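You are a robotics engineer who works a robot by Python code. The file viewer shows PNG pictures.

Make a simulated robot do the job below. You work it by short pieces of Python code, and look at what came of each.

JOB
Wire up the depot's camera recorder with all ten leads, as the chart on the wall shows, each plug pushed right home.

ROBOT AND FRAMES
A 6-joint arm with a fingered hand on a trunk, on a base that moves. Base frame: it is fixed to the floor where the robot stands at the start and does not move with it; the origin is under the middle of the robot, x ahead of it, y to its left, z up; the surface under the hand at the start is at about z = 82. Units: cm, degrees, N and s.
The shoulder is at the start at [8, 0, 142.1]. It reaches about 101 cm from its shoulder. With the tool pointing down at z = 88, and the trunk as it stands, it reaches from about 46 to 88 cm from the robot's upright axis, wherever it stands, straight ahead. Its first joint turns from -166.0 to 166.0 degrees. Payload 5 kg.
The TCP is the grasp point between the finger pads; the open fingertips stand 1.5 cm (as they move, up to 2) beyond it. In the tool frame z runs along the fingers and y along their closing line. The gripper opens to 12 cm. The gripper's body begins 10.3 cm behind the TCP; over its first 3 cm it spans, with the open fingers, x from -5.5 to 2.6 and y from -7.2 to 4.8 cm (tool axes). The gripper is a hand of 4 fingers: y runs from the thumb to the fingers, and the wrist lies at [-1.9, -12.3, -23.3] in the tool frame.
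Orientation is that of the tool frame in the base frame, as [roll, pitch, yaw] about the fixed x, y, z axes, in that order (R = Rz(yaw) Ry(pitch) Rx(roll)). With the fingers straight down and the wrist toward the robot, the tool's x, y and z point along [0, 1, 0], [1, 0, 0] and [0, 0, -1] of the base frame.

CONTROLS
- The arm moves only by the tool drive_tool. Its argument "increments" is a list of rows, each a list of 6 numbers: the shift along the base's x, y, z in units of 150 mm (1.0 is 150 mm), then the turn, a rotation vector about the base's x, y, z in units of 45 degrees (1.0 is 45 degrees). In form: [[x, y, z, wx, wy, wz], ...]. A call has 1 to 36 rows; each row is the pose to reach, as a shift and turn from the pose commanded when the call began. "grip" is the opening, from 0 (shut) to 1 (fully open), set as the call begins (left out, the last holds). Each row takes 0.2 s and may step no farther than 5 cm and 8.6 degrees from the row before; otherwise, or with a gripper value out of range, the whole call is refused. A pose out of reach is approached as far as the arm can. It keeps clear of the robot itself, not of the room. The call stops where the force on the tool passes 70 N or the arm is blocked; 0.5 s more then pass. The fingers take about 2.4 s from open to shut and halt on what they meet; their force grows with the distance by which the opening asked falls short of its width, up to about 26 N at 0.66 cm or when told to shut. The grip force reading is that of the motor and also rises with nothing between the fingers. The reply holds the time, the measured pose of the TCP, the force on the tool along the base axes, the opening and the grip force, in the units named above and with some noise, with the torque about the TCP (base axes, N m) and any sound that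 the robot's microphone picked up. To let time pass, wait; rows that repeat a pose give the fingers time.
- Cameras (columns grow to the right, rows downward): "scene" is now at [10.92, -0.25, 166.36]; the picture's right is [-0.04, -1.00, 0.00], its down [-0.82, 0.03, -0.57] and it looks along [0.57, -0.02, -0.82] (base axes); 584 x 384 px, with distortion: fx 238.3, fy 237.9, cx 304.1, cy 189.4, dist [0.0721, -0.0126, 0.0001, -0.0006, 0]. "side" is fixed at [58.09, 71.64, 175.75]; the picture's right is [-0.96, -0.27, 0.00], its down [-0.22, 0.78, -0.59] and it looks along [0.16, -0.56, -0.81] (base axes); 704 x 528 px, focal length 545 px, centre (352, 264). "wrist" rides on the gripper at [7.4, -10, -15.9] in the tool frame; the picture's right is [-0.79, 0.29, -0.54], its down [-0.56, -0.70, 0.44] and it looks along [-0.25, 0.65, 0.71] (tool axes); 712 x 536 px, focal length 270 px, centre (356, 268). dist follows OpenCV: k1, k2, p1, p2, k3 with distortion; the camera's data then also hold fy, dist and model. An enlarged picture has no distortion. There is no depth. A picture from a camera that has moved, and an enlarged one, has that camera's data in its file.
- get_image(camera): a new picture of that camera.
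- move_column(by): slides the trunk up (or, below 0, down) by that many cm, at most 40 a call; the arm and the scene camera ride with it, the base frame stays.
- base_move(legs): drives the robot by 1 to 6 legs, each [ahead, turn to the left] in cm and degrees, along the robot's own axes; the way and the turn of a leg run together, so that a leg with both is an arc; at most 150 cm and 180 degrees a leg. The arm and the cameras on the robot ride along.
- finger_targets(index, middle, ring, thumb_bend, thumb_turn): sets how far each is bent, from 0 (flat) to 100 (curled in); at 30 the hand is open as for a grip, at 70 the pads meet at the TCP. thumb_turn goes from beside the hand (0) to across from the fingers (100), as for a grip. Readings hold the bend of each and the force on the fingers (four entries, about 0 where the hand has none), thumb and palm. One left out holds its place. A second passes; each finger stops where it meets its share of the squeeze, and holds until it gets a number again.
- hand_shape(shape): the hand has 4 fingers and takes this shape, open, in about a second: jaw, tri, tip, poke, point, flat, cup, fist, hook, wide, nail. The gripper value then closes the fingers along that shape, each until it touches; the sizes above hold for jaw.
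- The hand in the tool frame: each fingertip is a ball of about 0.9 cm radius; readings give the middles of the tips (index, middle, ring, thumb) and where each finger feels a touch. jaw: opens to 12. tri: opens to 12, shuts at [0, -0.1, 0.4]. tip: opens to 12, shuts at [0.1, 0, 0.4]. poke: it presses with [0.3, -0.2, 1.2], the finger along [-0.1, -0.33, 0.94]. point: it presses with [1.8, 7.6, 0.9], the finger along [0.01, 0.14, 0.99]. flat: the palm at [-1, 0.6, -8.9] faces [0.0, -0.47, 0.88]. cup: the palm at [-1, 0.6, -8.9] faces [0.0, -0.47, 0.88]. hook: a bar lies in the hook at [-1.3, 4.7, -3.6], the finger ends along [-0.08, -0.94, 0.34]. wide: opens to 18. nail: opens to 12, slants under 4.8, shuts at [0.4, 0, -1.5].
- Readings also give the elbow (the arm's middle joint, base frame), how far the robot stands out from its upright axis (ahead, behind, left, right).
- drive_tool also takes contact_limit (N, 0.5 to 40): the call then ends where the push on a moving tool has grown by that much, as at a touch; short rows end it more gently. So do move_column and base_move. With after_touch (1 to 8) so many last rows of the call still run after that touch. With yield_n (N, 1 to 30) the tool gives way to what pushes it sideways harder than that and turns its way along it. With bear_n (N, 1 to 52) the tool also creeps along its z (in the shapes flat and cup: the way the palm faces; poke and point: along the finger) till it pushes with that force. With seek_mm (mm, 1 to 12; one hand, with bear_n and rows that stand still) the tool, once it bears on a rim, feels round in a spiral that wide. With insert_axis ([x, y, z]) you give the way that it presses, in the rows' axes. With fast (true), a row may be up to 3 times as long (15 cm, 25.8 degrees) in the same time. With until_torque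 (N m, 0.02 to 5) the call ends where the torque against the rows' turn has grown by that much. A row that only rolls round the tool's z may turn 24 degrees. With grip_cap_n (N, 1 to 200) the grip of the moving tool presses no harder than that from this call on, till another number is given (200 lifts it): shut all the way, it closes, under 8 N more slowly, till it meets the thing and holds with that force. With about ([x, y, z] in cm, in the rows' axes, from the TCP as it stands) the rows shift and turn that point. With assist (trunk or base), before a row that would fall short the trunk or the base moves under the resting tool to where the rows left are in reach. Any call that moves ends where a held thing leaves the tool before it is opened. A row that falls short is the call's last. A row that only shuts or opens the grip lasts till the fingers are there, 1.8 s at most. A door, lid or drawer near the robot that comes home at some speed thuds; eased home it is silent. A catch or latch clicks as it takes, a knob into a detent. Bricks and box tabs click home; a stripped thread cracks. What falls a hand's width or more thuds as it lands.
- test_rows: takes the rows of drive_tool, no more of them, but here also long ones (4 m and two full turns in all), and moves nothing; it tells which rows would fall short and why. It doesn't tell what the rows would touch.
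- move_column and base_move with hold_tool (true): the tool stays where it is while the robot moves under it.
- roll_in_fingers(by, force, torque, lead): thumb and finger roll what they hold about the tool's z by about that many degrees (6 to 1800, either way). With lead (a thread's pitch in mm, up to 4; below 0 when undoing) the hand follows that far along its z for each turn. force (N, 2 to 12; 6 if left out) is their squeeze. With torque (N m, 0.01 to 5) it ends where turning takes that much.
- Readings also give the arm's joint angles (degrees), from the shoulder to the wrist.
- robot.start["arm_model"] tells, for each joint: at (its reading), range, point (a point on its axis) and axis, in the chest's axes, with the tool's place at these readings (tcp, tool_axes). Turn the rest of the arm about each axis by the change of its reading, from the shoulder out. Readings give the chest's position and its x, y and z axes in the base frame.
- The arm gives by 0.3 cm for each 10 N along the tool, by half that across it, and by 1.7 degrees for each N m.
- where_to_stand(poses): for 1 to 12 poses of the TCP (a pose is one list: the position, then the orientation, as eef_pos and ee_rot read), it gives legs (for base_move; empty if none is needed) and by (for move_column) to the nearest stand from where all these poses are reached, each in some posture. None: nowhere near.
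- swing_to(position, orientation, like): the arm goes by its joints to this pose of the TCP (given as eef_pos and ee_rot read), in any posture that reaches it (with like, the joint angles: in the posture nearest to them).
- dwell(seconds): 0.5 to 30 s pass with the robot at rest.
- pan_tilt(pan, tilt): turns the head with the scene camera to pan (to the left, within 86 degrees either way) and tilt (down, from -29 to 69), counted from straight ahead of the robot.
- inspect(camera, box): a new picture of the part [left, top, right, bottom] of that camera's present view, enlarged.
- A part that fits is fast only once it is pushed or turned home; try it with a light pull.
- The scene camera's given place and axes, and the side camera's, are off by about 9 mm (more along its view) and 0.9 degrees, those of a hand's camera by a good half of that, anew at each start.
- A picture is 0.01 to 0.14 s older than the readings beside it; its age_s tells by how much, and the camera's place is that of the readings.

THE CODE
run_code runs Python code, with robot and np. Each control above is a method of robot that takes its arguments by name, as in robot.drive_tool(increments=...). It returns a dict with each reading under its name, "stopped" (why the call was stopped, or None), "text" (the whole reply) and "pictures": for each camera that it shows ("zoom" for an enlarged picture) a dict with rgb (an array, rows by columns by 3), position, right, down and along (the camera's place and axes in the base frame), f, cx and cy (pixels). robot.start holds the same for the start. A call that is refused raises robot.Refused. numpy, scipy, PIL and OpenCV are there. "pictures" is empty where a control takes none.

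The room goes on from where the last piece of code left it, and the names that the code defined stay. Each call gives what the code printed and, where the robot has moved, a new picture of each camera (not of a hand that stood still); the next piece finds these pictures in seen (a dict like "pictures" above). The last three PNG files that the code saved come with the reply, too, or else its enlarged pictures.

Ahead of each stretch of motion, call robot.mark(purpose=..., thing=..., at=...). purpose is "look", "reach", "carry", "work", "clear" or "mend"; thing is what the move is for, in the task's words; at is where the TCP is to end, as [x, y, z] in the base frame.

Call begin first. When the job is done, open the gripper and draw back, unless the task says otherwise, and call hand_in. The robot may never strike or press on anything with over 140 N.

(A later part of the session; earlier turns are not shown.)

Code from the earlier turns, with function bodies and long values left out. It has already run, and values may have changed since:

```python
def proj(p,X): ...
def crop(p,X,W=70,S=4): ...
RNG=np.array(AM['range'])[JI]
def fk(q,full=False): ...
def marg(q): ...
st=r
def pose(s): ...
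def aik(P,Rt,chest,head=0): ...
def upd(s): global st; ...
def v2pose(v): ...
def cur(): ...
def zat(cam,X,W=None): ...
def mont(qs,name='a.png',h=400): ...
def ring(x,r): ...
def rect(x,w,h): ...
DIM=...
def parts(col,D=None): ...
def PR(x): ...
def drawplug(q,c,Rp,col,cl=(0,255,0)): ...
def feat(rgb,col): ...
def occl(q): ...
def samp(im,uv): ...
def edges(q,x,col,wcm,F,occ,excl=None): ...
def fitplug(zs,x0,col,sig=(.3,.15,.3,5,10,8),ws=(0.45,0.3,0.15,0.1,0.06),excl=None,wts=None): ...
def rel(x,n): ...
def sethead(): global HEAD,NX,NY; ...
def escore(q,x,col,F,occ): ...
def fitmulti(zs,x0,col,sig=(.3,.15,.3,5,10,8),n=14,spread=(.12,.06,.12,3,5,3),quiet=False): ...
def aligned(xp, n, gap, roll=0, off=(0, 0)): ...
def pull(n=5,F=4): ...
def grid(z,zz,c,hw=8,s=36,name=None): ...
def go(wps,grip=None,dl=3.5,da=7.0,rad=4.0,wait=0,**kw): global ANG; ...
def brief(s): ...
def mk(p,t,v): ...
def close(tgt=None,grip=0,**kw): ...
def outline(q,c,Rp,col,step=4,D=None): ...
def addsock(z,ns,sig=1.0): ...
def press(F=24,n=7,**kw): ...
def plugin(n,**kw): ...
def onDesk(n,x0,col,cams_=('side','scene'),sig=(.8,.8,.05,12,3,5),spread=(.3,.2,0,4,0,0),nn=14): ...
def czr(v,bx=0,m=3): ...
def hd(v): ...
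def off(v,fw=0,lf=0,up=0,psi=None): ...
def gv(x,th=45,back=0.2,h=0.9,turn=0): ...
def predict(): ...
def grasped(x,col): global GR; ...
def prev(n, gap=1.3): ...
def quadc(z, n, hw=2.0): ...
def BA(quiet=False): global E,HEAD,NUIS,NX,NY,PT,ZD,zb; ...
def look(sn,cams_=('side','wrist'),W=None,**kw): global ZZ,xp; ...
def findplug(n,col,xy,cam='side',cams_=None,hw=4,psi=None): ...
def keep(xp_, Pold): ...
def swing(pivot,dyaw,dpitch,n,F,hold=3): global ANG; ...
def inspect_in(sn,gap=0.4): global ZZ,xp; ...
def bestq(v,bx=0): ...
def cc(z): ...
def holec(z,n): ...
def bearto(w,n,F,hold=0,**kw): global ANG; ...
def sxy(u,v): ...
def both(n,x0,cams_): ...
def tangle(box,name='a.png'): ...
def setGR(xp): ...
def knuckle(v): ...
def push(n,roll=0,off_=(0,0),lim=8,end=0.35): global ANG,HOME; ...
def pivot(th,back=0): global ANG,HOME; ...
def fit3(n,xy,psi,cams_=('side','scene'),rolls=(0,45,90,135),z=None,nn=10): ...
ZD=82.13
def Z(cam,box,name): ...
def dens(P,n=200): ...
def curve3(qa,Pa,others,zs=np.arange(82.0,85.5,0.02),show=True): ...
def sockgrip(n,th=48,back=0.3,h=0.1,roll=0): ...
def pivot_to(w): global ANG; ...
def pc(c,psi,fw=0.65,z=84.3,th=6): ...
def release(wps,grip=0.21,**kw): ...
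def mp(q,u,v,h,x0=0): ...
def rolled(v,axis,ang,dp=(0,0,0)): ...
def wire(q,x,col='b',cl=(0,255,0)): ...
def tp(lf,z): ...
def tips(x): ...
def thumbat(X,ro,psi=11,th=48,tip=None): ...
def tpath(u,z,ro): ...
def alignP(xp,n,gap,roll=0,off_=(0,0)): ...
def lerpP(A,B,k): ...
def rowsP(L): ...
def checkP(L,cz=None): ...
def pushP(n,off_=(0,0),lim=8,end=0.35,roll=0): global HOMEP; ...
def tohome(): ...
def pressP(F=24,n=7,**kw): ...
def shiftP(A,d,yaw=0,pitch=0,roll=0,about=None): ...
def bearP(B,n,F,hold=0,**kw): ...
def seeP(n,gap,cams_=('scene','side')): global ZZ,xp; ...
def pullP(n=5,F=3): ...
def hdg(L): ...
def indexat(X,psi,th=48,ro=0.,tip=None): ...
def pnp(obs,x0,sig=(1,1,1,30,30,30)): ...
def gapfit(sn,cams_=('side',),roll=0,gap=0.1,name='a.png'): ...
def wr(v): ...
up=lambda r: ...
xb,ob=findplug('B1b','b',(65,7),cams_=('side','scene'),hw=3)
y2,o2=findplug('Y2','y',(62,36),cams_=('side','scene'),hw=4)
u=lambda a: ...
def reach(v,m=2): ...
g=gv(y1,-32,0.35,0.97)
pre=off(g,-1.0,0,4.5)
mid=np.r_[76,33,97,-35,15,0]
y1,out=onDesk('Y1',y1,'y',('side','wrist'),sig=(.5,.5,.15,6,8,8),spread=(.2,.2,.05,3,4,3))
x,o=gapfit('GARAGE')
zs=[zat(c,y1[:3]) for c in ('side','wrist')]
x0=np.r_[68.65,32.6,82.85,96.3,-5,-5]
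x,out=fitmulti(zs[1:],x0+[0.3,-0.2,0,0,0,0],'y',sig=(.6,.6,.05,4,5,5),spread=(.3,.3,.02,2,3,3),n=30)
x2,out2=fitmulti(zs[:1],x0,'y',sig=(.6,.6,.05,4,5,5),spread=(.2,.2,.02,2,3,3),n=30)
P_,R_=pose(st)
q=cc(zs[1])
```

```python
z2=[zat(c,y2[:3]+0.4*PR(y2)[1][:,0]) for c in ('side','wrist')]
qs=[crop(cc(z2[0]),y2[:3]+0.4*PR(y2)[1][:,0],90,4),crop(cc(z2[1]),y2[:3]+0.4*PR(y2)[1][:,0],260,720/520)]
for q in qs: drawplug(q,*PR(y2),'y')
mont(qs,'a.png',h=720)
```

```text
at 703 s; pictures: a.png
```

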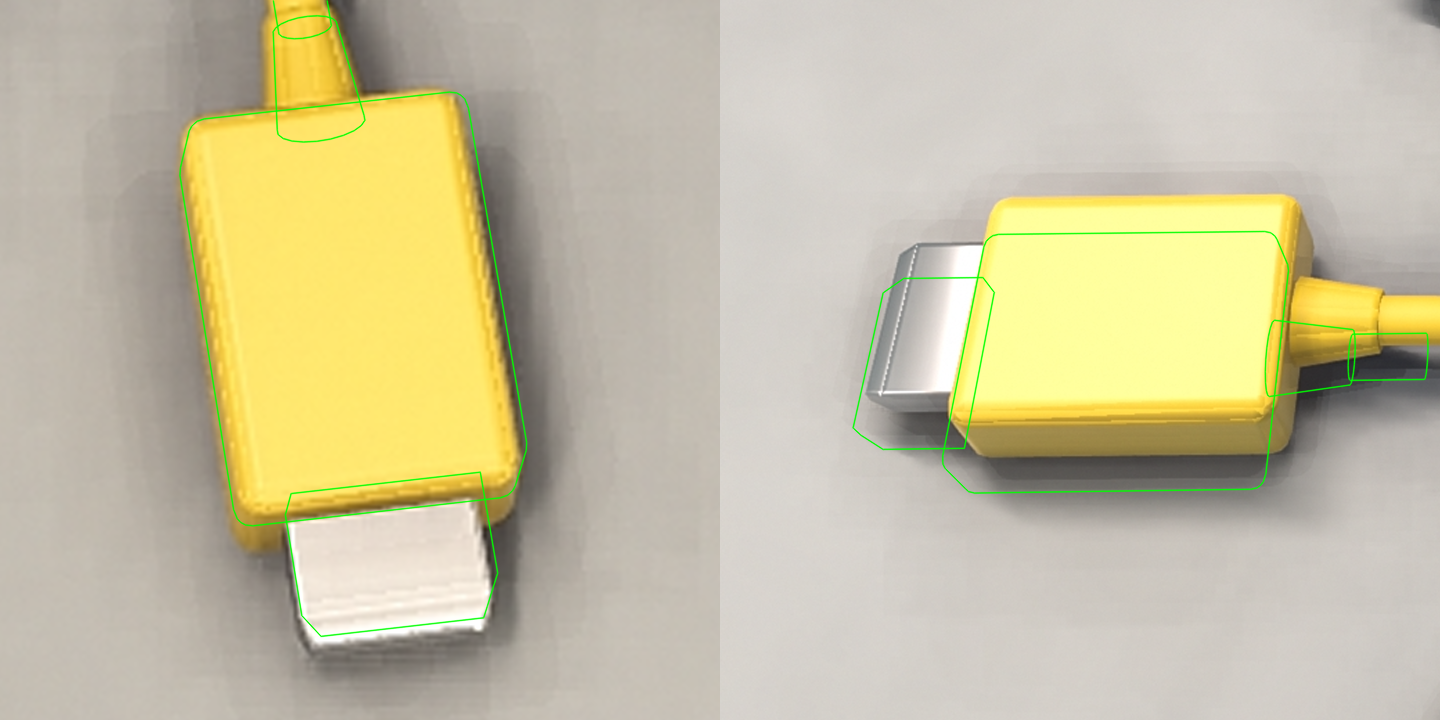

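```python
import io,contextlib
def fitdims(z,x0,col):
    q=cc(z); F=feat(q['rgb'],col); O=occl(q); best=[]
    D0=dict(DIM[col])
    for L in (2.8,2.9,3.0,3.1):
      for W in (2.0,2.1):
        for H in (0.9,1.0,1.1):
            DIM[col].update(L=L,W=W,H=H); x=x0.copy(); x[2]=ZD+H/2
            with contextlib.redirect_stdout(io.StringIO()): xx,o=fitmulti([z],x,col,sig=(.5,.5,.02,3,.7,.7),spread=(.08,.08,0,1,0,0),n=3)
            best.append((round(escore(q,xx,col,F,O),1),L,W,H,xx.round(2)))
    DIM[col].update(D0); best.sort(key=lambda r:-r[0]); [print(b) for b in best[:5]]
fitdims(z2[1],np.r_[63.78,35.15,82.63,113.4,0,0],'y'); fitdims(z2[0],np.r_[63.35,35.3,82.63,113.4,0,0],'y')
```

```text
(np.float64(173.6), 3.0, 2.1, 0.9, array([ 63.57,  35.04,  83.24, 111.33,  -7.41,  -0.18]))
(np.float64(172.5), 3.0, 2.1, 1.1, array([ 63.7 ,  35.22,  82.68, 112.53,  -4.07,  -0.01]))
(np.float64(171.3), 3.0, 2.1, 1.0, array([ 63.64,  35.14,  82.93, 111.96,  -5.71,  -0.05]))
(np.float64(170.3), 2.9, 2.0, 1.1, array([ 63.52,  34.96,  83.46, 112.07,  -5.04,   1.  ]))
(np.float64(168.7), 2.9, 2.0, 1.0, array([ 63.45,  34.87,  83.75, 111.17,  -7.43,   0.16]))
(np.float64(145.1), 2.9, 2.0, 1.1, array([ 63.38,  35.24,  82.68, 113.37,  -2.2 ,  -6.59]))
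(np.float64(144.5), 2.9, 2.0, 1.0, array([ 63.4 ,  35.2 ,  82.63, 113.81,  -5.52, -10.76]))
(np.float64(144.4), 2.9, 2.1, 1.0, array([ 63.39,  35.22,  82.63, 113.32,  -2.3 ,   0.19]))
(np.float64(144.1), 2.9, 2.0, 0.9, array([ 63.4 ,  35.16,  82.58, 113.95,  -7.57, -11.44]))
(np.float64(143.9), 3.0, 2.1, 1.0, array([ 63.38,  35.25,  82.63, 112.82,   3.24,   0.26]))
at 703 s; pictures: none, as the robot has not moved
```

```python
DIM['y'].update(L=3.0,W=2.1,H=1.08)
y1,out=fitmulti(zs[1:],np.r_[68.88,32.55,82.87,96.5,-5,-4],'y',sig=(.6,.6,.03,4,5,5),spread=(.1,.1,.0,2,3,3),n=12); y1[2]=82.87; y1[0]-=0.07
g=gv(y1,-32,0.3,0.97); g[5]=0; mk('reach','yellow lead plug for recorder VIDEO',g)
go([off(g,0,0,2.0),g],dl=1.5,rad=1,contact_limit=3); upd(robot.dwell(seconds=0.5)); tips(y1)
mont([crop(cc(zat('side',y1[:3])),y1[:3],150,1.5),crop(cc(zat('wrist',y1[:3],160)),y1[:3],260,1)],'a.png',h=450)
```

```text
plug [68.9  32.48 82.87 97.   -4.34 -2.92] sd [0.02 0.01 0.03 0.77 1.15 1.93] [102] scores [102, 102, 102, 102, 102]
rows 6 margin 48.3 elbow z 98 max dq 2.0 end [-18.  22.  81.  20. -60.  19.]
t 704.8 v [ 69.06  32.24  83.24 -83.1  -32.1   -0.  ] F [0.8, -1.2, 3.4] w 3.35 gf 0.1 cz 134.17 stop  []
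index [-0.18 -2.76  0.35] thumb [-0.4   2.33  0.44] [0.1, 0.1, 0.0, 0.0, 2.3, 0.0]
at 705 s; pictures: scene, wrist, side, a.png
```

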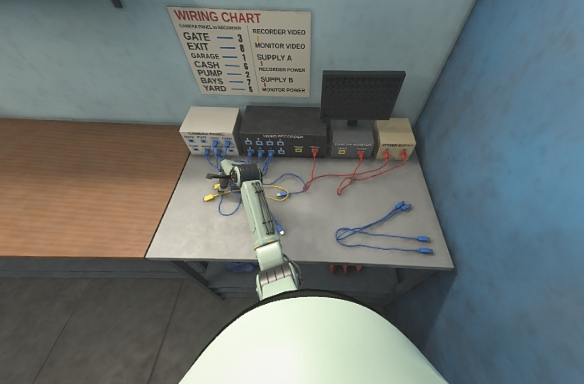

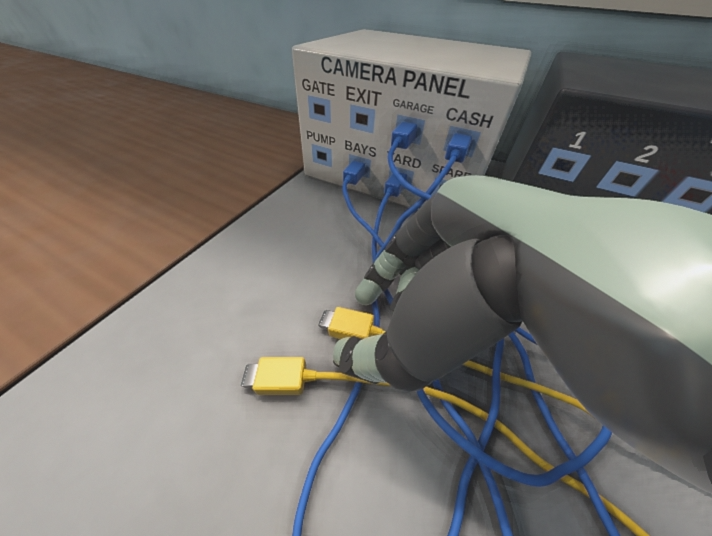

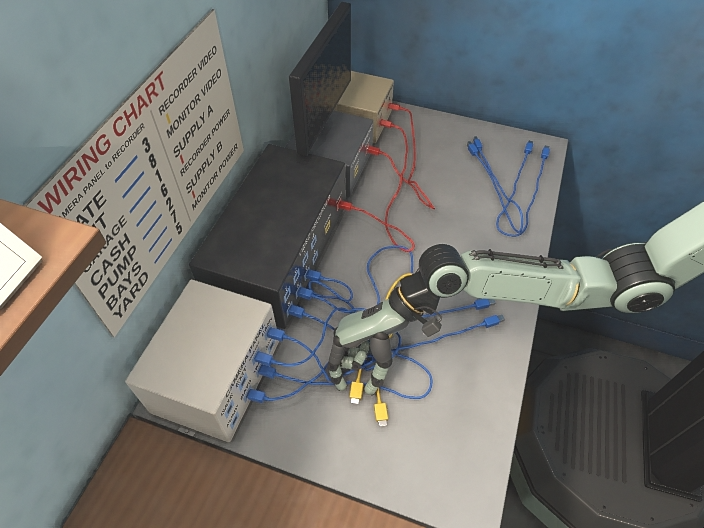

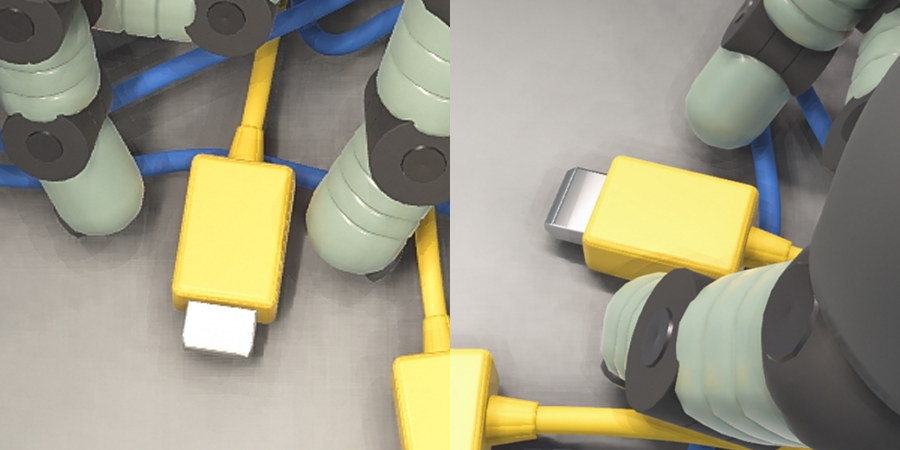

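```python
P_,R_=pose(st); print(st['touch'],st['fingertips']); print([None if t is None else (P_+R_@np.array(t)).round(2) for t in st['touch']], [(P_+R_@np.array(t)).round(2) for t in st['fingertips']])
x,out=fitmulti([zat('wrist',y1[:3],150)],y1,'y',sig=(.4,.4,.1,4,5,5),spread=(.1,.1,.0,2,3,3),n=10); tips(x)
x2,out2=fitmulti([zat('side',y1[:3])],x,'y',sig=(.4,.4,.03,2,1.5,2),spread=(.2,.1,.0,1,1,1),n=10); mont(out+out2,'a.png',h=400)
```

```text
[None, None, None, [-0.68, -2.77, 1.4]] [[0.17, 2.56, 0.51], [-1.24, -0.39, -5.53], [-3.3, -0.85, -6.66], [0.03, -2.53, 0.31]]
[None, None, None, array([66.33, 31.75, 82.01])] [array([71.59, 32.64, 83.22]), array([69.19, 27.91, 87.59]), array([69.02, 25.53, 87.45]), array([66.57, 31.8 , 83.31])]
plug [68.89 32.55 82.67 96.63 -5.72 -0.47] sd [0.05 0.03 0.09 0.72 0.97 1.79] [112] scores [109, 109, 109, 109, 109]
index [-0.23 -2.69  0.55] thumb [-0.47  2.4   0.65] [0.1, 0.1, 0.0, 0.0, 2.3, 0.0]
plug [68.66 32.43 82.67 97.11 -6.26 -1.12] sd [0.01 0.02 0.03 0.25 1.74 0.75] [126] scores [123, 114, 114, 114, 114]
at 705 s; pictures: a.png
```

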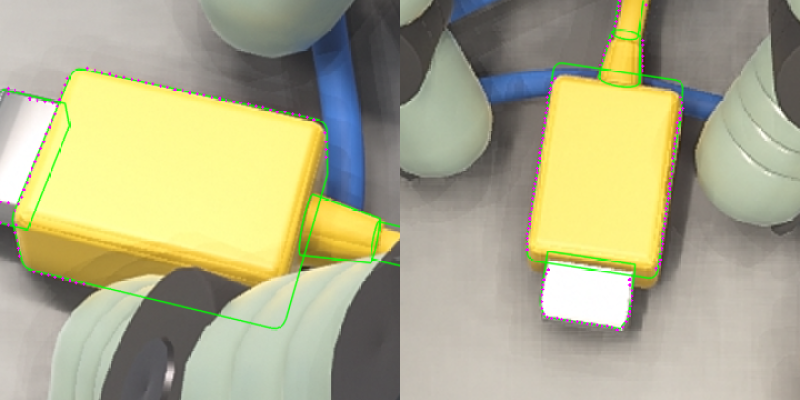

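```python
y1=x.copy(); t=cur(); t[:3]+=[-0.22,-0.15,0.0]
close(t,grip_cap_n=8); upd(robot.drive_tool(increments=[[0]*6]*3)); brief(st); print(st['fingertips'][0],st['fingertips'][3],st['finger forces'],st['touch'])
x,out=fitmulti([zat('wrist',y1[:3],150)],y1,'y',sig=(.4,.4,.1,4,5,5),spread=(.1,.1,.0,2,3,3),n=10); tips(x)
mont(out+[crop(cc(zat('side',y1[:3])),y1[:3],150,1.5)],'a.png',h=400)
```

```text
t 706.2 v [ 68.79  32.27  83.18 -83.05 -32.1   -0.08] F [-1.4, 0.1, 2.7] w 1.63 gf 2.4 cz 134.16 stop  []
[1.1, 0.0, 0.0, 0.1, 4.1, 0.0] [0.22, 1.71, 0.49] [0.14, -2.1, 0.41]
t 707.4 v [ 68.77  32.25  83.16 -83.05 -32.1   -0.08] F [-1.9, 0.2, 2.5] w 1.3 gf 8.0 cz 134.16 stop  ['mean force: [-1.07, -0.37, 2.81]']
[0.2, 1.45, 0.54] [0.09, -1.96, 0.44] [8.2, 0.0, 0.0, 0.1, 10.9, 0.0] [[0.12, 0.92, 0.56], None, None, [0.04, -1.43, 0.69]]
plug [68.61 32.55 82.63 98.05 -3.44 -2.31] sd [0.04 0.02 0.07 0.7  1.03 1.76] [123] scores [116, 115, 115, 115, 115]
index [-0.2  -1.57  0.52] thumb [-0.28  1.84  0.55] [8.2, 0.0, 0.0, 0.1, 10.9, 0.0]
at 707 s; pictures: scene, wrist, side, a.png
```

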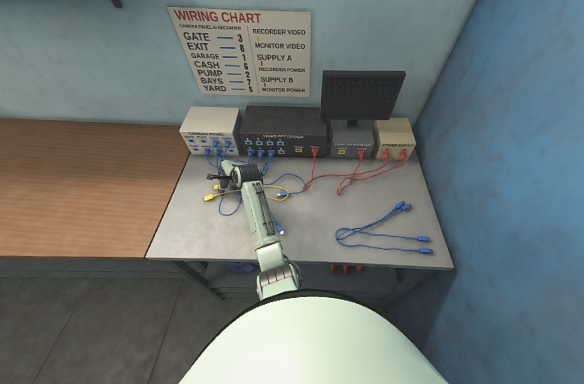

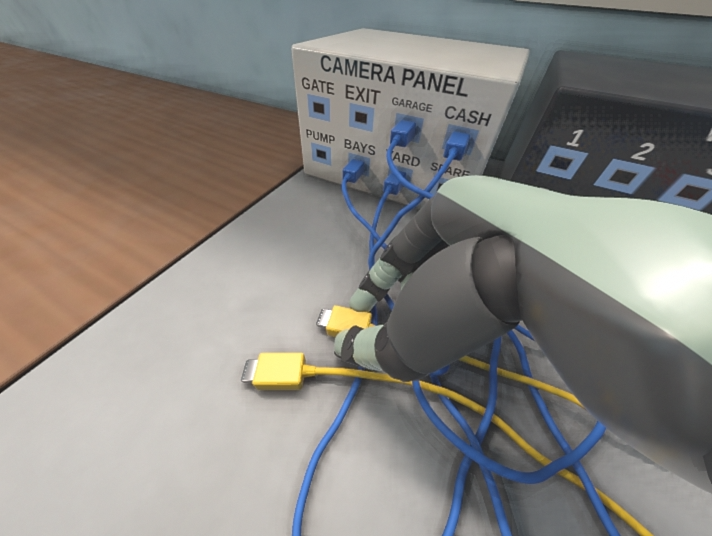

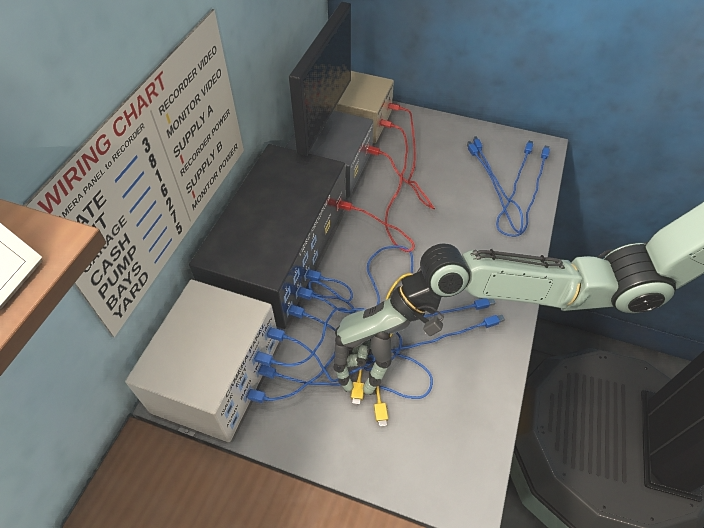

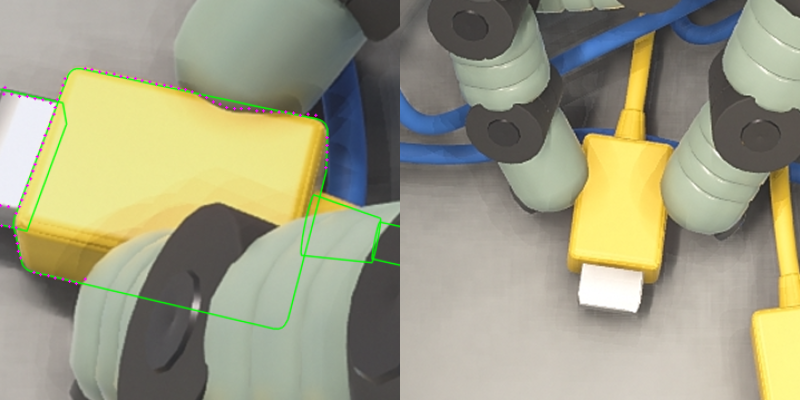

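```python
GR=dict(th=-32,col='y'); setGR(x); v=cur(); mk('carry','yellow lead plug to recorder VIDEO',prev('RV'))
e=np.r_[68.5,47.5,87,-90,-32,0]; Pold=pose(st)
go([v+[0,1.2,1.6,0,0,0],e],dl=1.5,rad=1)
upd(robot.dwell(seconds=0.5)); x0=keep(x,Pold)
xx,out=fitmulti([zat('wrist',x0[:3],150),zat('side',x0[:3])],x0,'y',sig=(.3,.2,.3,4,10,5),spread=(.1,.1,.1,2,5,3),n=10); tips(xx); print(x0)
mont(out,'a.png',h=400); p=Z('side',[290,230,510,395],'t1.png')
```

```text
in hand [ 0.27 -0.11 -0.52] theta_eff 35.5
rows 13 margin 53.3 elbow z 98 max dq 2.0 end [-35.  32.  72.   0. -57.  45.]
t 710.4 v [ 68.46  47.35  86.87 -90.2  -31.9    0.  ] F [0.6, -1.8, -1.1] w 1.47 gf 3.6 cz 134.16 stop  []
plug [68.21 47.63 86.48 95.11  1.29 -4.42] sd [0.01 0.01 0.02 0.24 0.97 0.84] [103, 99] scores [176, 172, 171, 171, 171]
index [-0.34 -1.87  0.5 ] thumb [-0.37  1.8   0.39] [5.1, 0.0, 0.1, 0.0, 5.2, 0.0]
[68.347 47.639 86.377 90.891 -3.645 -2.392]
at 711 s; pictures: scene, wrist, side, a.png, t1.png
```

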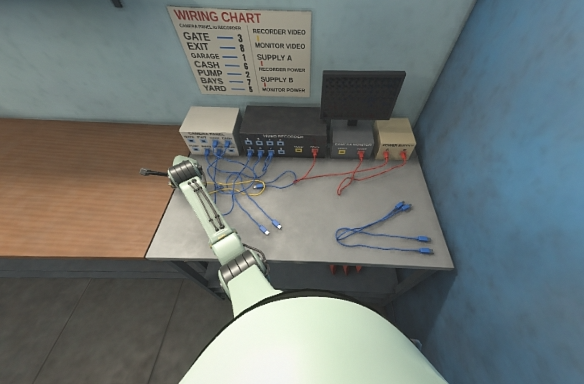

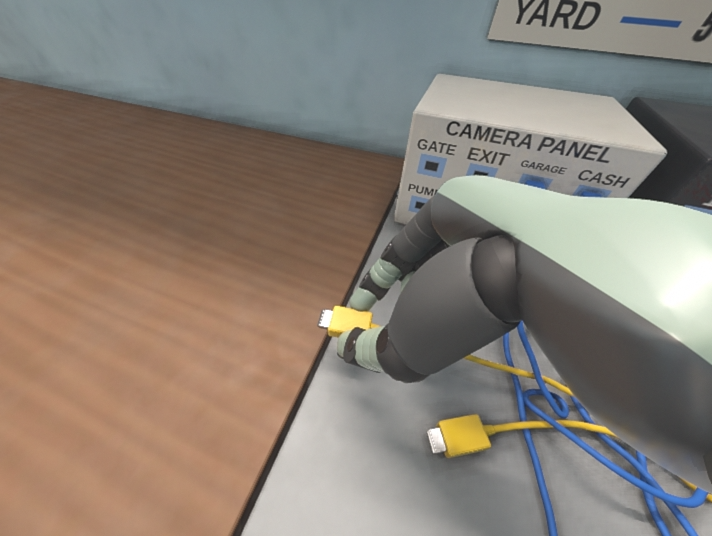

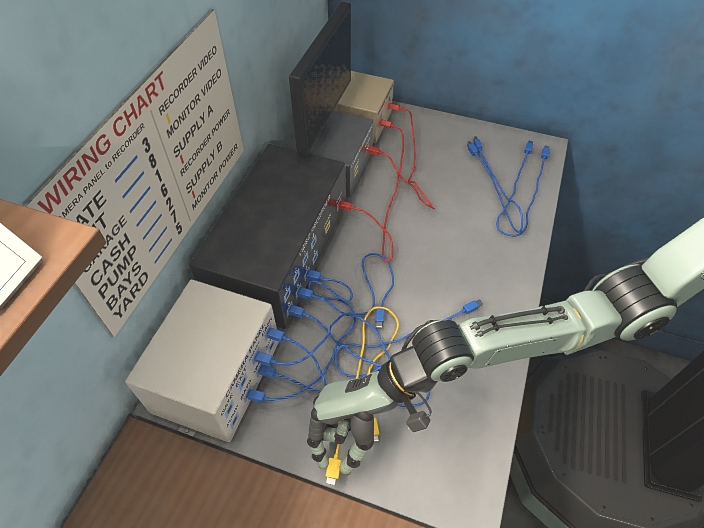

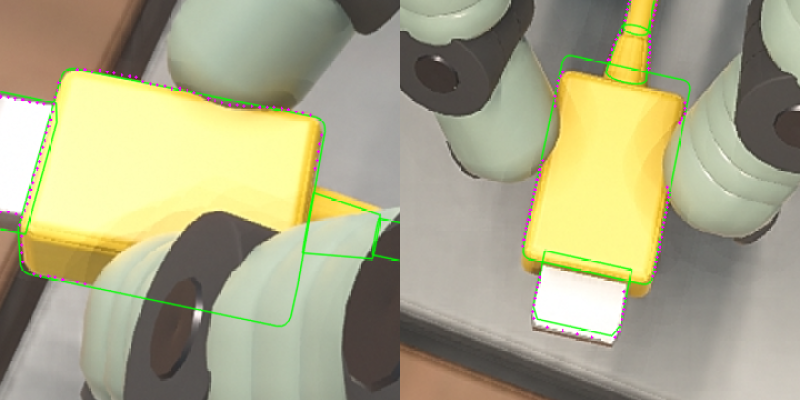

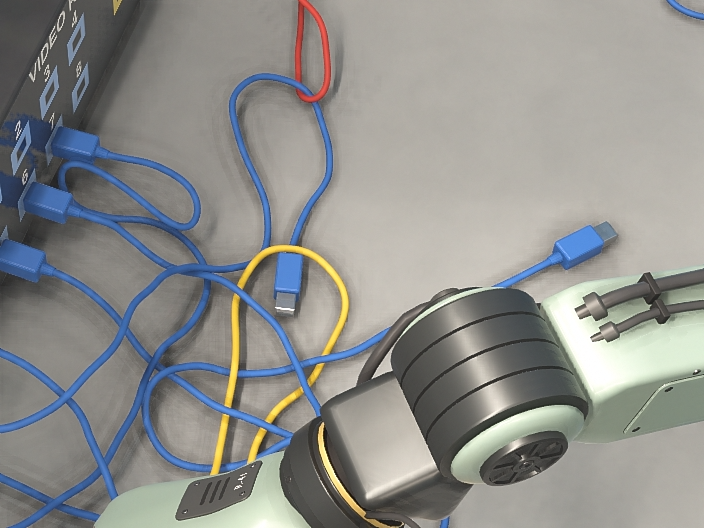

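```python
setGR(xx); print(prev('RV'),czr(prev('RV')))
go([np.r_[68,40,101,-105,-32,0],np.r_[68.5,24,113,-135,-32,0]],dl=2.0,rad=6,grip=0,grip_cap_n=11); print(st['finger forces'])
p=Z('side',[290,230,470,365],'t1.png'); p=Z('scene',[215,145,315,211],'t2.png')
```

```text
in hand [ 0.35  0.07 -0.45] theta_eff 30.6
[  79.904    0.669   87.494 -189.569  -30.45    -1.669] (120, 149)
rows 20 margin 6.5 elbow z 101 max dq 4.0 end [ -29.   37.  114.  -29. -109.   64.]
t 715.8 v [  68.62   24.02  113.04 -135.05  -32.2     0.08] F [0.1, 0.5, -0.2] w 1.03 gf 7.4 cz 134.16 stop stopped in row 20: the held thing left the tool; the commanded pose is now the measured one ['heard: thud']
[0.0, 0.0, 0.1, 0.1, 0.0, 0.0]
at 716 s; pictures: scene, wrist, side, t1.png, t2.png
```

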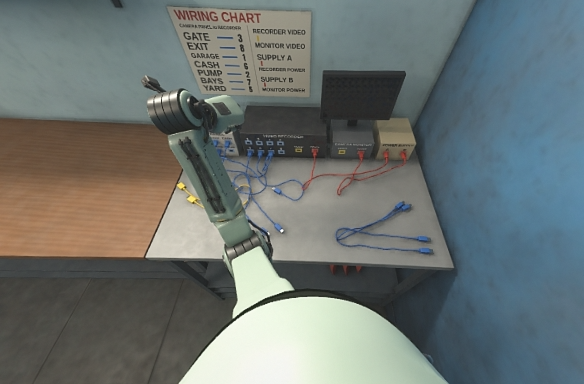

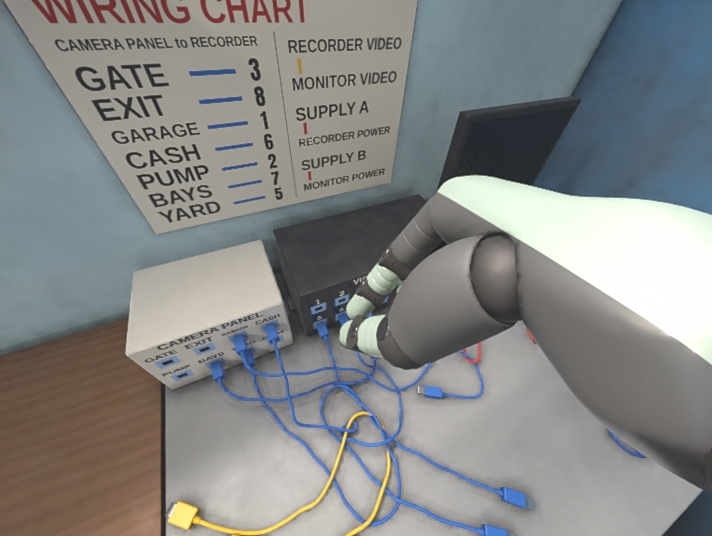

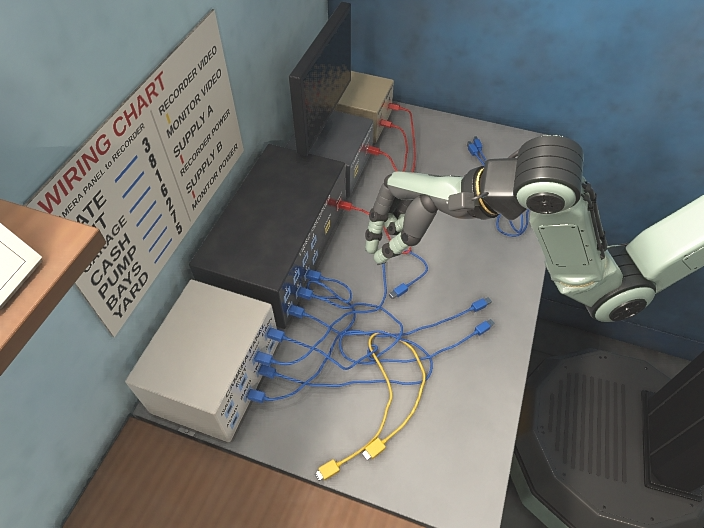

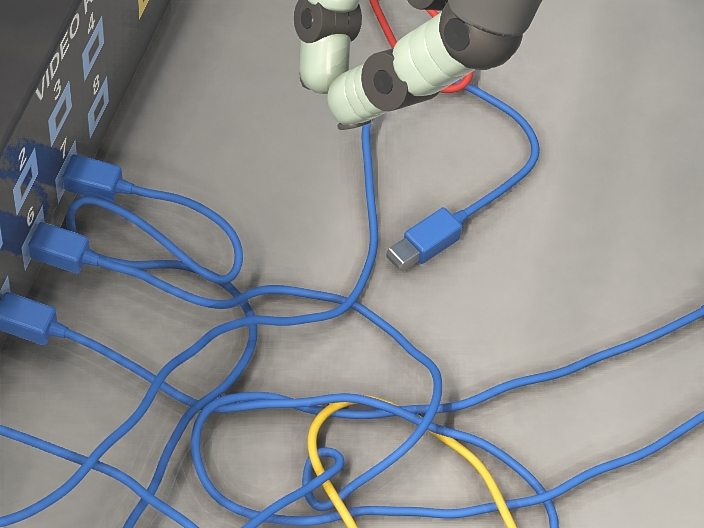

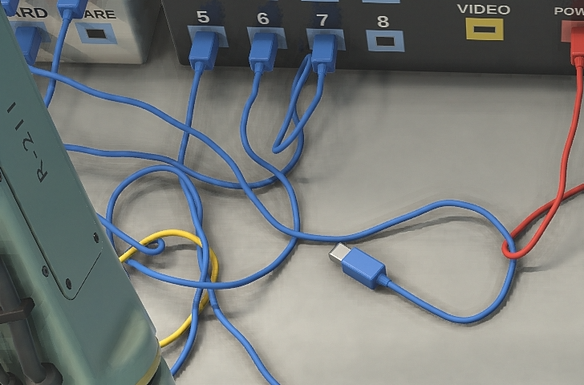

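```python
p=Z('side',[320,305,450,402],'t1.png'); p=Z('wrist',[290,360,460,488],'t2.png'); p=Z('side',[290,330,510,495],'t3.png')
```

```text
at 716 s; pictures: t1.png, t2.png, t3.png
```

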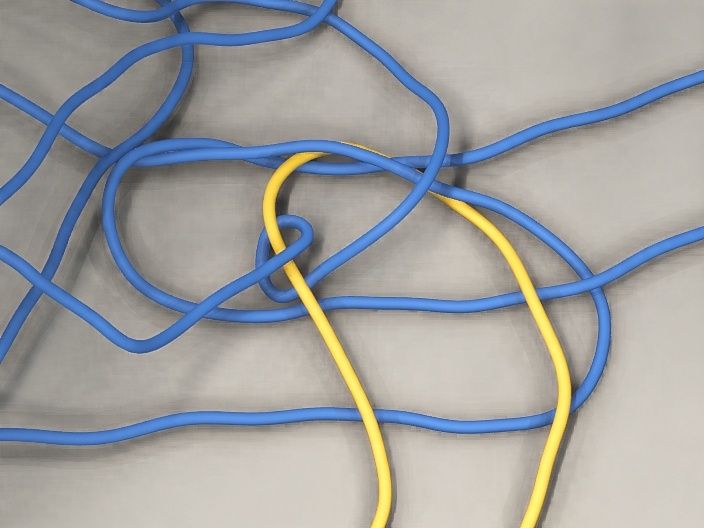

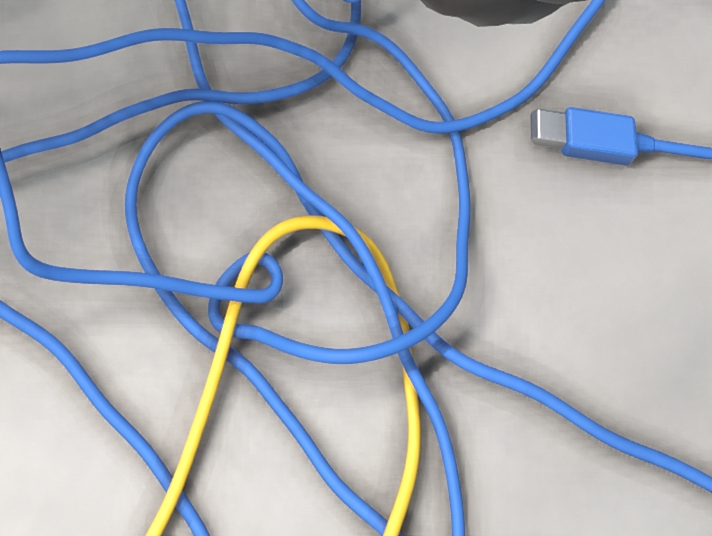

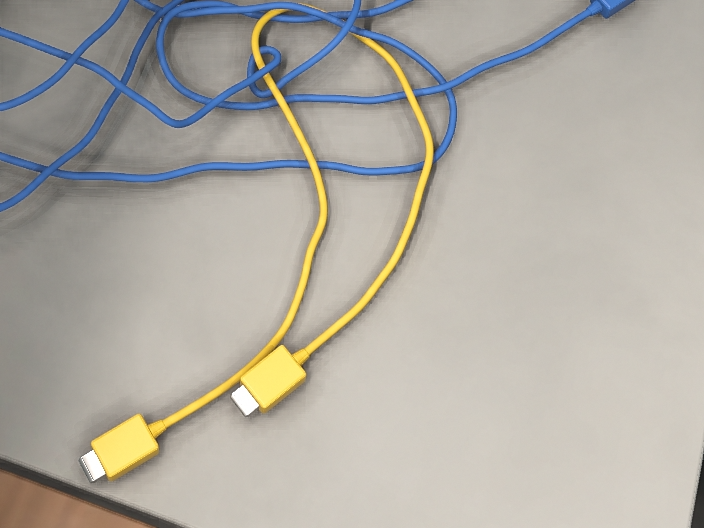

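```python
xb,ob=findplug('B1b','b',(66,8),cams_=('side','wrist'),hw=4); mont(ob,'a.png',h=400)
for t in (-10,0,10): print(t,czr(gv(xb,48,0.45,0.97,t)))
y1,o1=findplug('Y1','y',(67,46),cams_=('side',),hw=3); y2,o2=findplug('Y2','y',(62,42),cams_=('side',),hw=3); mont(o1+o2,'b.png',h=360)
for x in (y1,y2): print([(t,czr(gv(x,48,0.45,0.97,t))) for t in (-10,0)])
```

```text
plug [65.78  9.17 82.79 57.57  2.09  2.08] sd [0.01 0.02 0.04 0.3  0.63 1.25] [103, 71] scores [143, 114, -172, -279, -296]
-10 (127, 143)
0 (134, 138)
10 None
plug [69.25 47.16 82.67 45.85 -2.87  1.11] sd [0.01 0.01 0.04 0.47 1.75 1.26] [177] scores [170, 169, 169, 169, 169]
plug [ 62.7   41.57  82.66  50.04 -16.69   0.27] sd [0.01 0.02 0.04 0.51 1.94 1.64] [128] scores [94, 94, 93, 86, 86]
[(-10, (123, 143)), (0, (120, 139))]
[(-10, (129, 152)), (0, (127, 148))]
at 716 s; pictures: a.png, b.png
```

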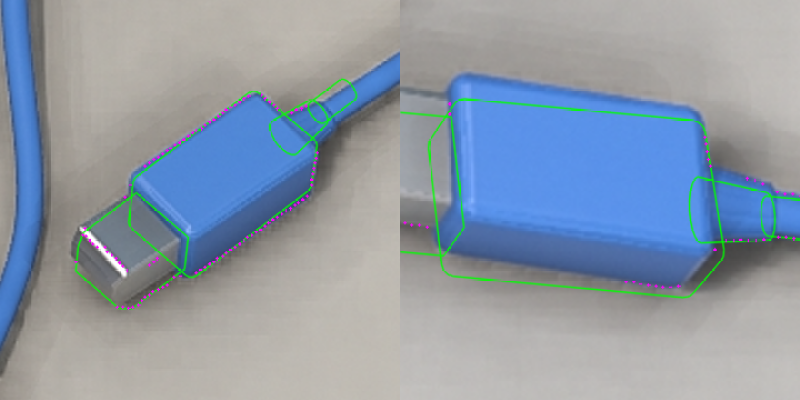

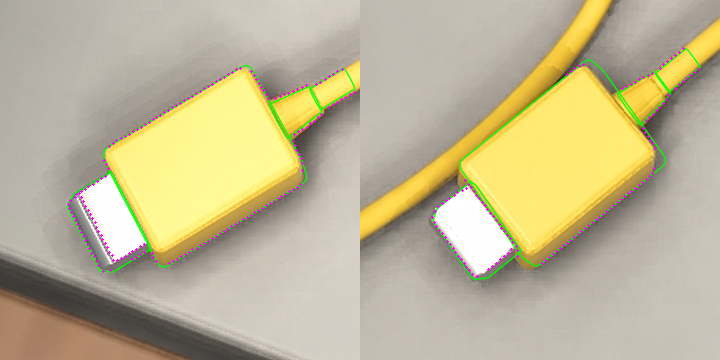

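```python
DIM['y'].update(L=2.9,H=1.05)
g=gv(xb,48,0.45,0.97,-5); pre=off(g,-1.5,0,4.0); print(czr(g),czr(pre)); mk('reach','blue lead plug for recorder 1',g)
go([np.r_[66,14,102,-40,15,0],pre],grip=0.2,grip_cap_n=200,rad=8)
upd(robot.dwell(seconds=0.5))
x,out=onDesk('B1b',xb,'b',('side','wrist'),sig=(.5,.5,.1,4,3,3),spread=(.2,.2,.05,3,2,2)); mont(out,'a.png',h=400)
```

```text
(131, 141) (137, 145)
rows 32 margin 1.0 elbow z 98 max dq 8.0 end [  13.   30.   72.   60. -114. -152.]
Traceback (most recent call last):
  File "code335", line 4, in <module>
    go([np.r_[66,14,102,-40,15,0],pre],grip=0.2,grip_cap_n=200,rad=8)
    ~~^^^^^^^^^^^^^^^^^^^^^^^^^^^^^^^^^^^^^^^^^^^^^^^^^^^^^^^^^^^^^^^
  File "code34", line 6, in go
    if not check(V): raise RuntimeError('path')
                     ^^^^^^^^^^^^^^^^^^^^^^^^^^
RuntimeError: path
at 716 s; pictures: none, as the robot has not moved
```

```python
g=gv(xb,48,0.45,0.97,-7); pre=off(g,-0.6,0,3.6); pre[3]-=4; print(czr(g),czr(pre)); mk('reach','blue lead plug for recorder 1',g)
go([np.r_[67,14,102,-40,15,0],pre],grip=0.2,grip_cap_n=200,rad=8)
upd(robot.dwell(seconds=0.5))
x,out=onDesk('B1b',xb,'b',('side','wrist'),sig=(.5,.5,.1,4,3,3),spread=(.2,.2,.05,3,2,2)); mont(out,'a.png',h=400)
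```

```text
(130, 142) (131, 148)
rows 31 margin 5.2 elbow z 98 max dq 9.0 end [  12.   27.   76.   60. -109. -147.]
t 723.2 v [65.01  8.34 86.75 46.8  48.    0.27] F [0.2, -0.2, -0.8] w 2.3 gf 0.1 cz 134.16 stop  []
plug [65.8   9.21 82.83 53.36 -0.05  1.19] sd [0.01 0.01 0.01 0.21 0.3  0.9 ] [130, 116] scores [219, 218, 218, 218, 218]
at 724 s; pictures: scene, wrist, side, a.png
```

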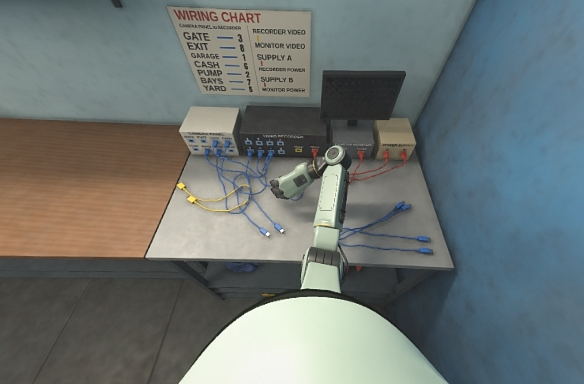

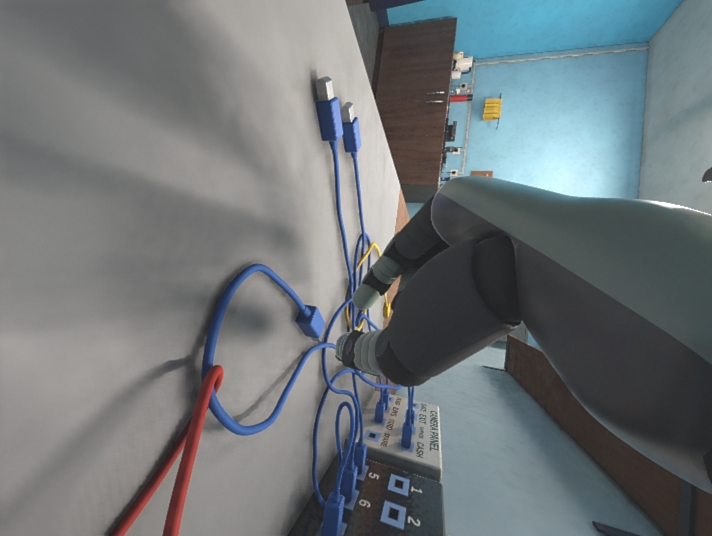

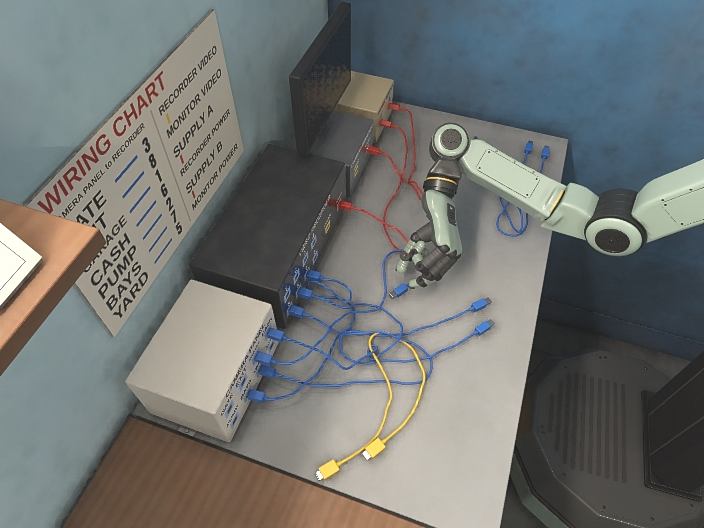

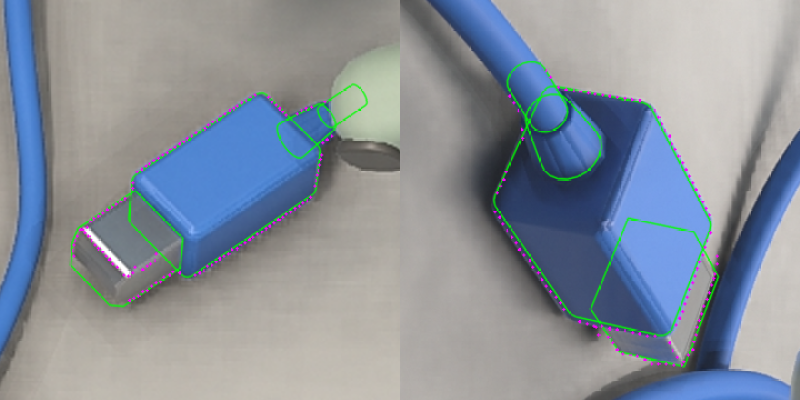

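```python
xb=x.copy(); g=gv(xb,48,0.45,0.95,-1); 
go([off(g,0,0,1.8),g],dl=1.5,rad=1,contact_limit=3); upd(robot.dwell(seconds=0.5)); tips(xb)
P_,R_=pose(st); print(st['touch'],[None if t is None else (P_+R_@np.array(t)).round(2) for t in st['touch']], [(P_+R_@np.array(t)).round(2) for t in st['fingertips']])
close(grip_cap_n=16); upd(robot.drive_tool(increments=[[0]*6]*2)); brief(st); print(st['fingertips'][0],st['fingertips'][3],st['finger forces']); grasped(xb,'b')
x0=predict(); xx,out=fitmulti([zat('wrist',x0[:3]+0.6*PR(x0)[1][:,0]),zat('side',x0[:3])],x0,'b',sig=(.25,.08,.25,3,8,4)); tips(xx); mont(out,'a.png',h=400)
```

```text
rows 5 margin 4.8 elbow z 100 max dq 4.0 end [  11.   31.   64.   58. -109. -157.]
t 725.6 v [65.48  8.62 83.08 52.25 47.8   0.13] F [-0.1, -0.2, 0.0] w 2.3 gf 0.1 cz 134.16 stop  []
index [-0.61  1.88  0.19] thumb [-0.8  -2.27  0.47] [0.0, 0.1, 0.0, 0.1, 0.0, 0.0]
Traceback (most recent call last):
  File "code337", line 4, in <module>
    P_,R_=pose(st); print(st['touch'],[None if t is None else (P_+R_@np.array(t)).round(2) for t in st['touch']], [(P_+R_@np.array(t)).round(2) for t in st['fingertips']])
                          ~~^^^^^^^^^
KeyError: 'touch'
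at 726 s; pictures: scene, wrist, side
```

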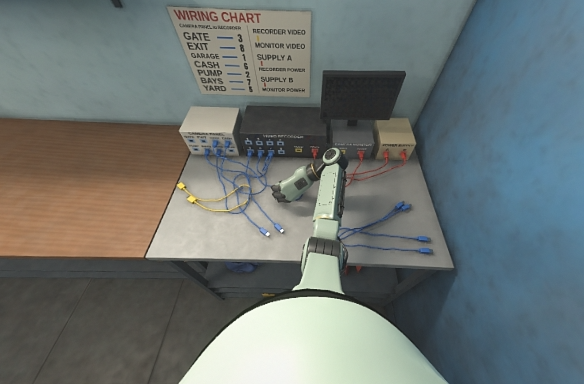

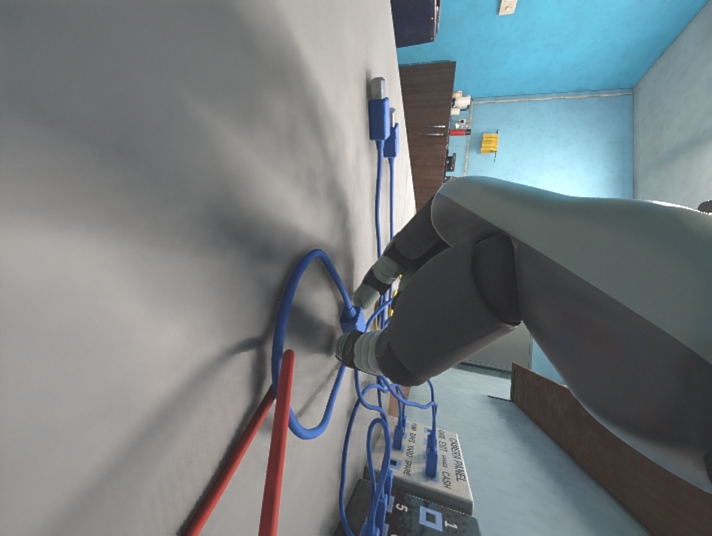

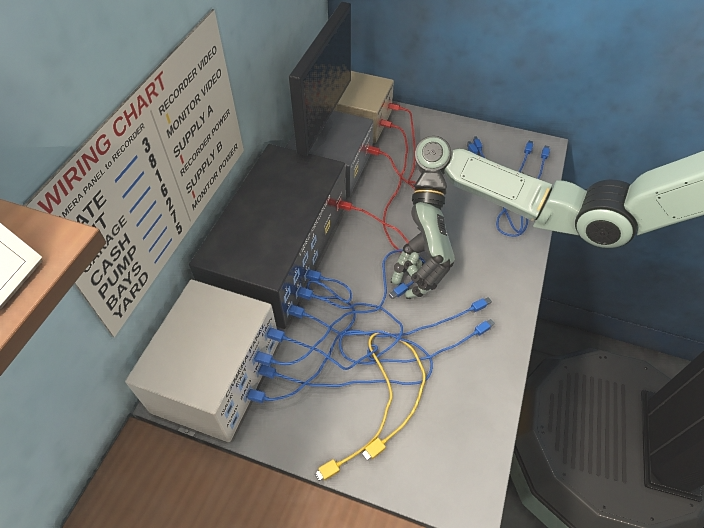

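```python
t=off(cur(),0.25,-0.15,-0.03); t[5]=2
close(t,grip_cap_n=16); upd(robot.drive_tool(increments=[[0]*6]*2)); brief(st); print(st['fingertips'][0],st['fingertips'][3],st['finger forces'],st.get('touch')); grasped(xb,'b')
x0=predict(); xx,out=fitmulti([zat('wrist',x0[:3]+0.6*PR(x0)[1][:,0]),zat('side',x0[:3])],x0,'b',sig=(.25,.08,.25,3,8,4)); tips(xx); mont(out,'a.png',h=400)
```

```text
t 727.0 v [65.8   8.79 83.17 52.24 48.12  1.47] F [-0.7, 0.6, -0.3] w 1.1 gf 16.2 cz 134.16 stop  []
[2.8, 0.0, 0.0, 0.1, 2.8, 0.1] [0.22, 1.49, 0.5] [-0.09, -1.54, 0.46]
t 727.9 v [65.82  8.79 83.14 52.24 48.12  1.47] F [0.7, -0.3, -0.2] w 1.34 gf 16.0 cz 134.16 stop  ['mean force: [-0.02, 0.04, -0.02]']
[0.19, 1.4, 0.43] [0.04, -1.49, 0.3] [14.0, 0.1, 0.0, 0.0, 14.0, 0.1] [[0.12, 0.77, 0.44], None, None, [0.01, -0.8, 0.34]]
{'th': np.float64(48.1209992824241), 'a': array([-0.668,  0.   ,  0.745]), 'back': 0.31976777352348634, 'h': np.float64(0.3575950535895345), 'col': 'b'} [66.006  8.935 82.802 52.304 -0.003 -2.459]
plug [65.9   9.   82.89 54.1   0.16 -0.04] sd [0.01 0.02 0.01 0.36 0.52 1.15] [44, 97] scores [138, 138, 137, 136, 136]
index [-0.27  1.35  0.2 ] thumb [-0.36 -1.54  0.33] [14.0, 0.1, 0.0, 0.0, 14.0, 0.1]
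at 728 s; pictures: scene, wrist, side, a.png
```

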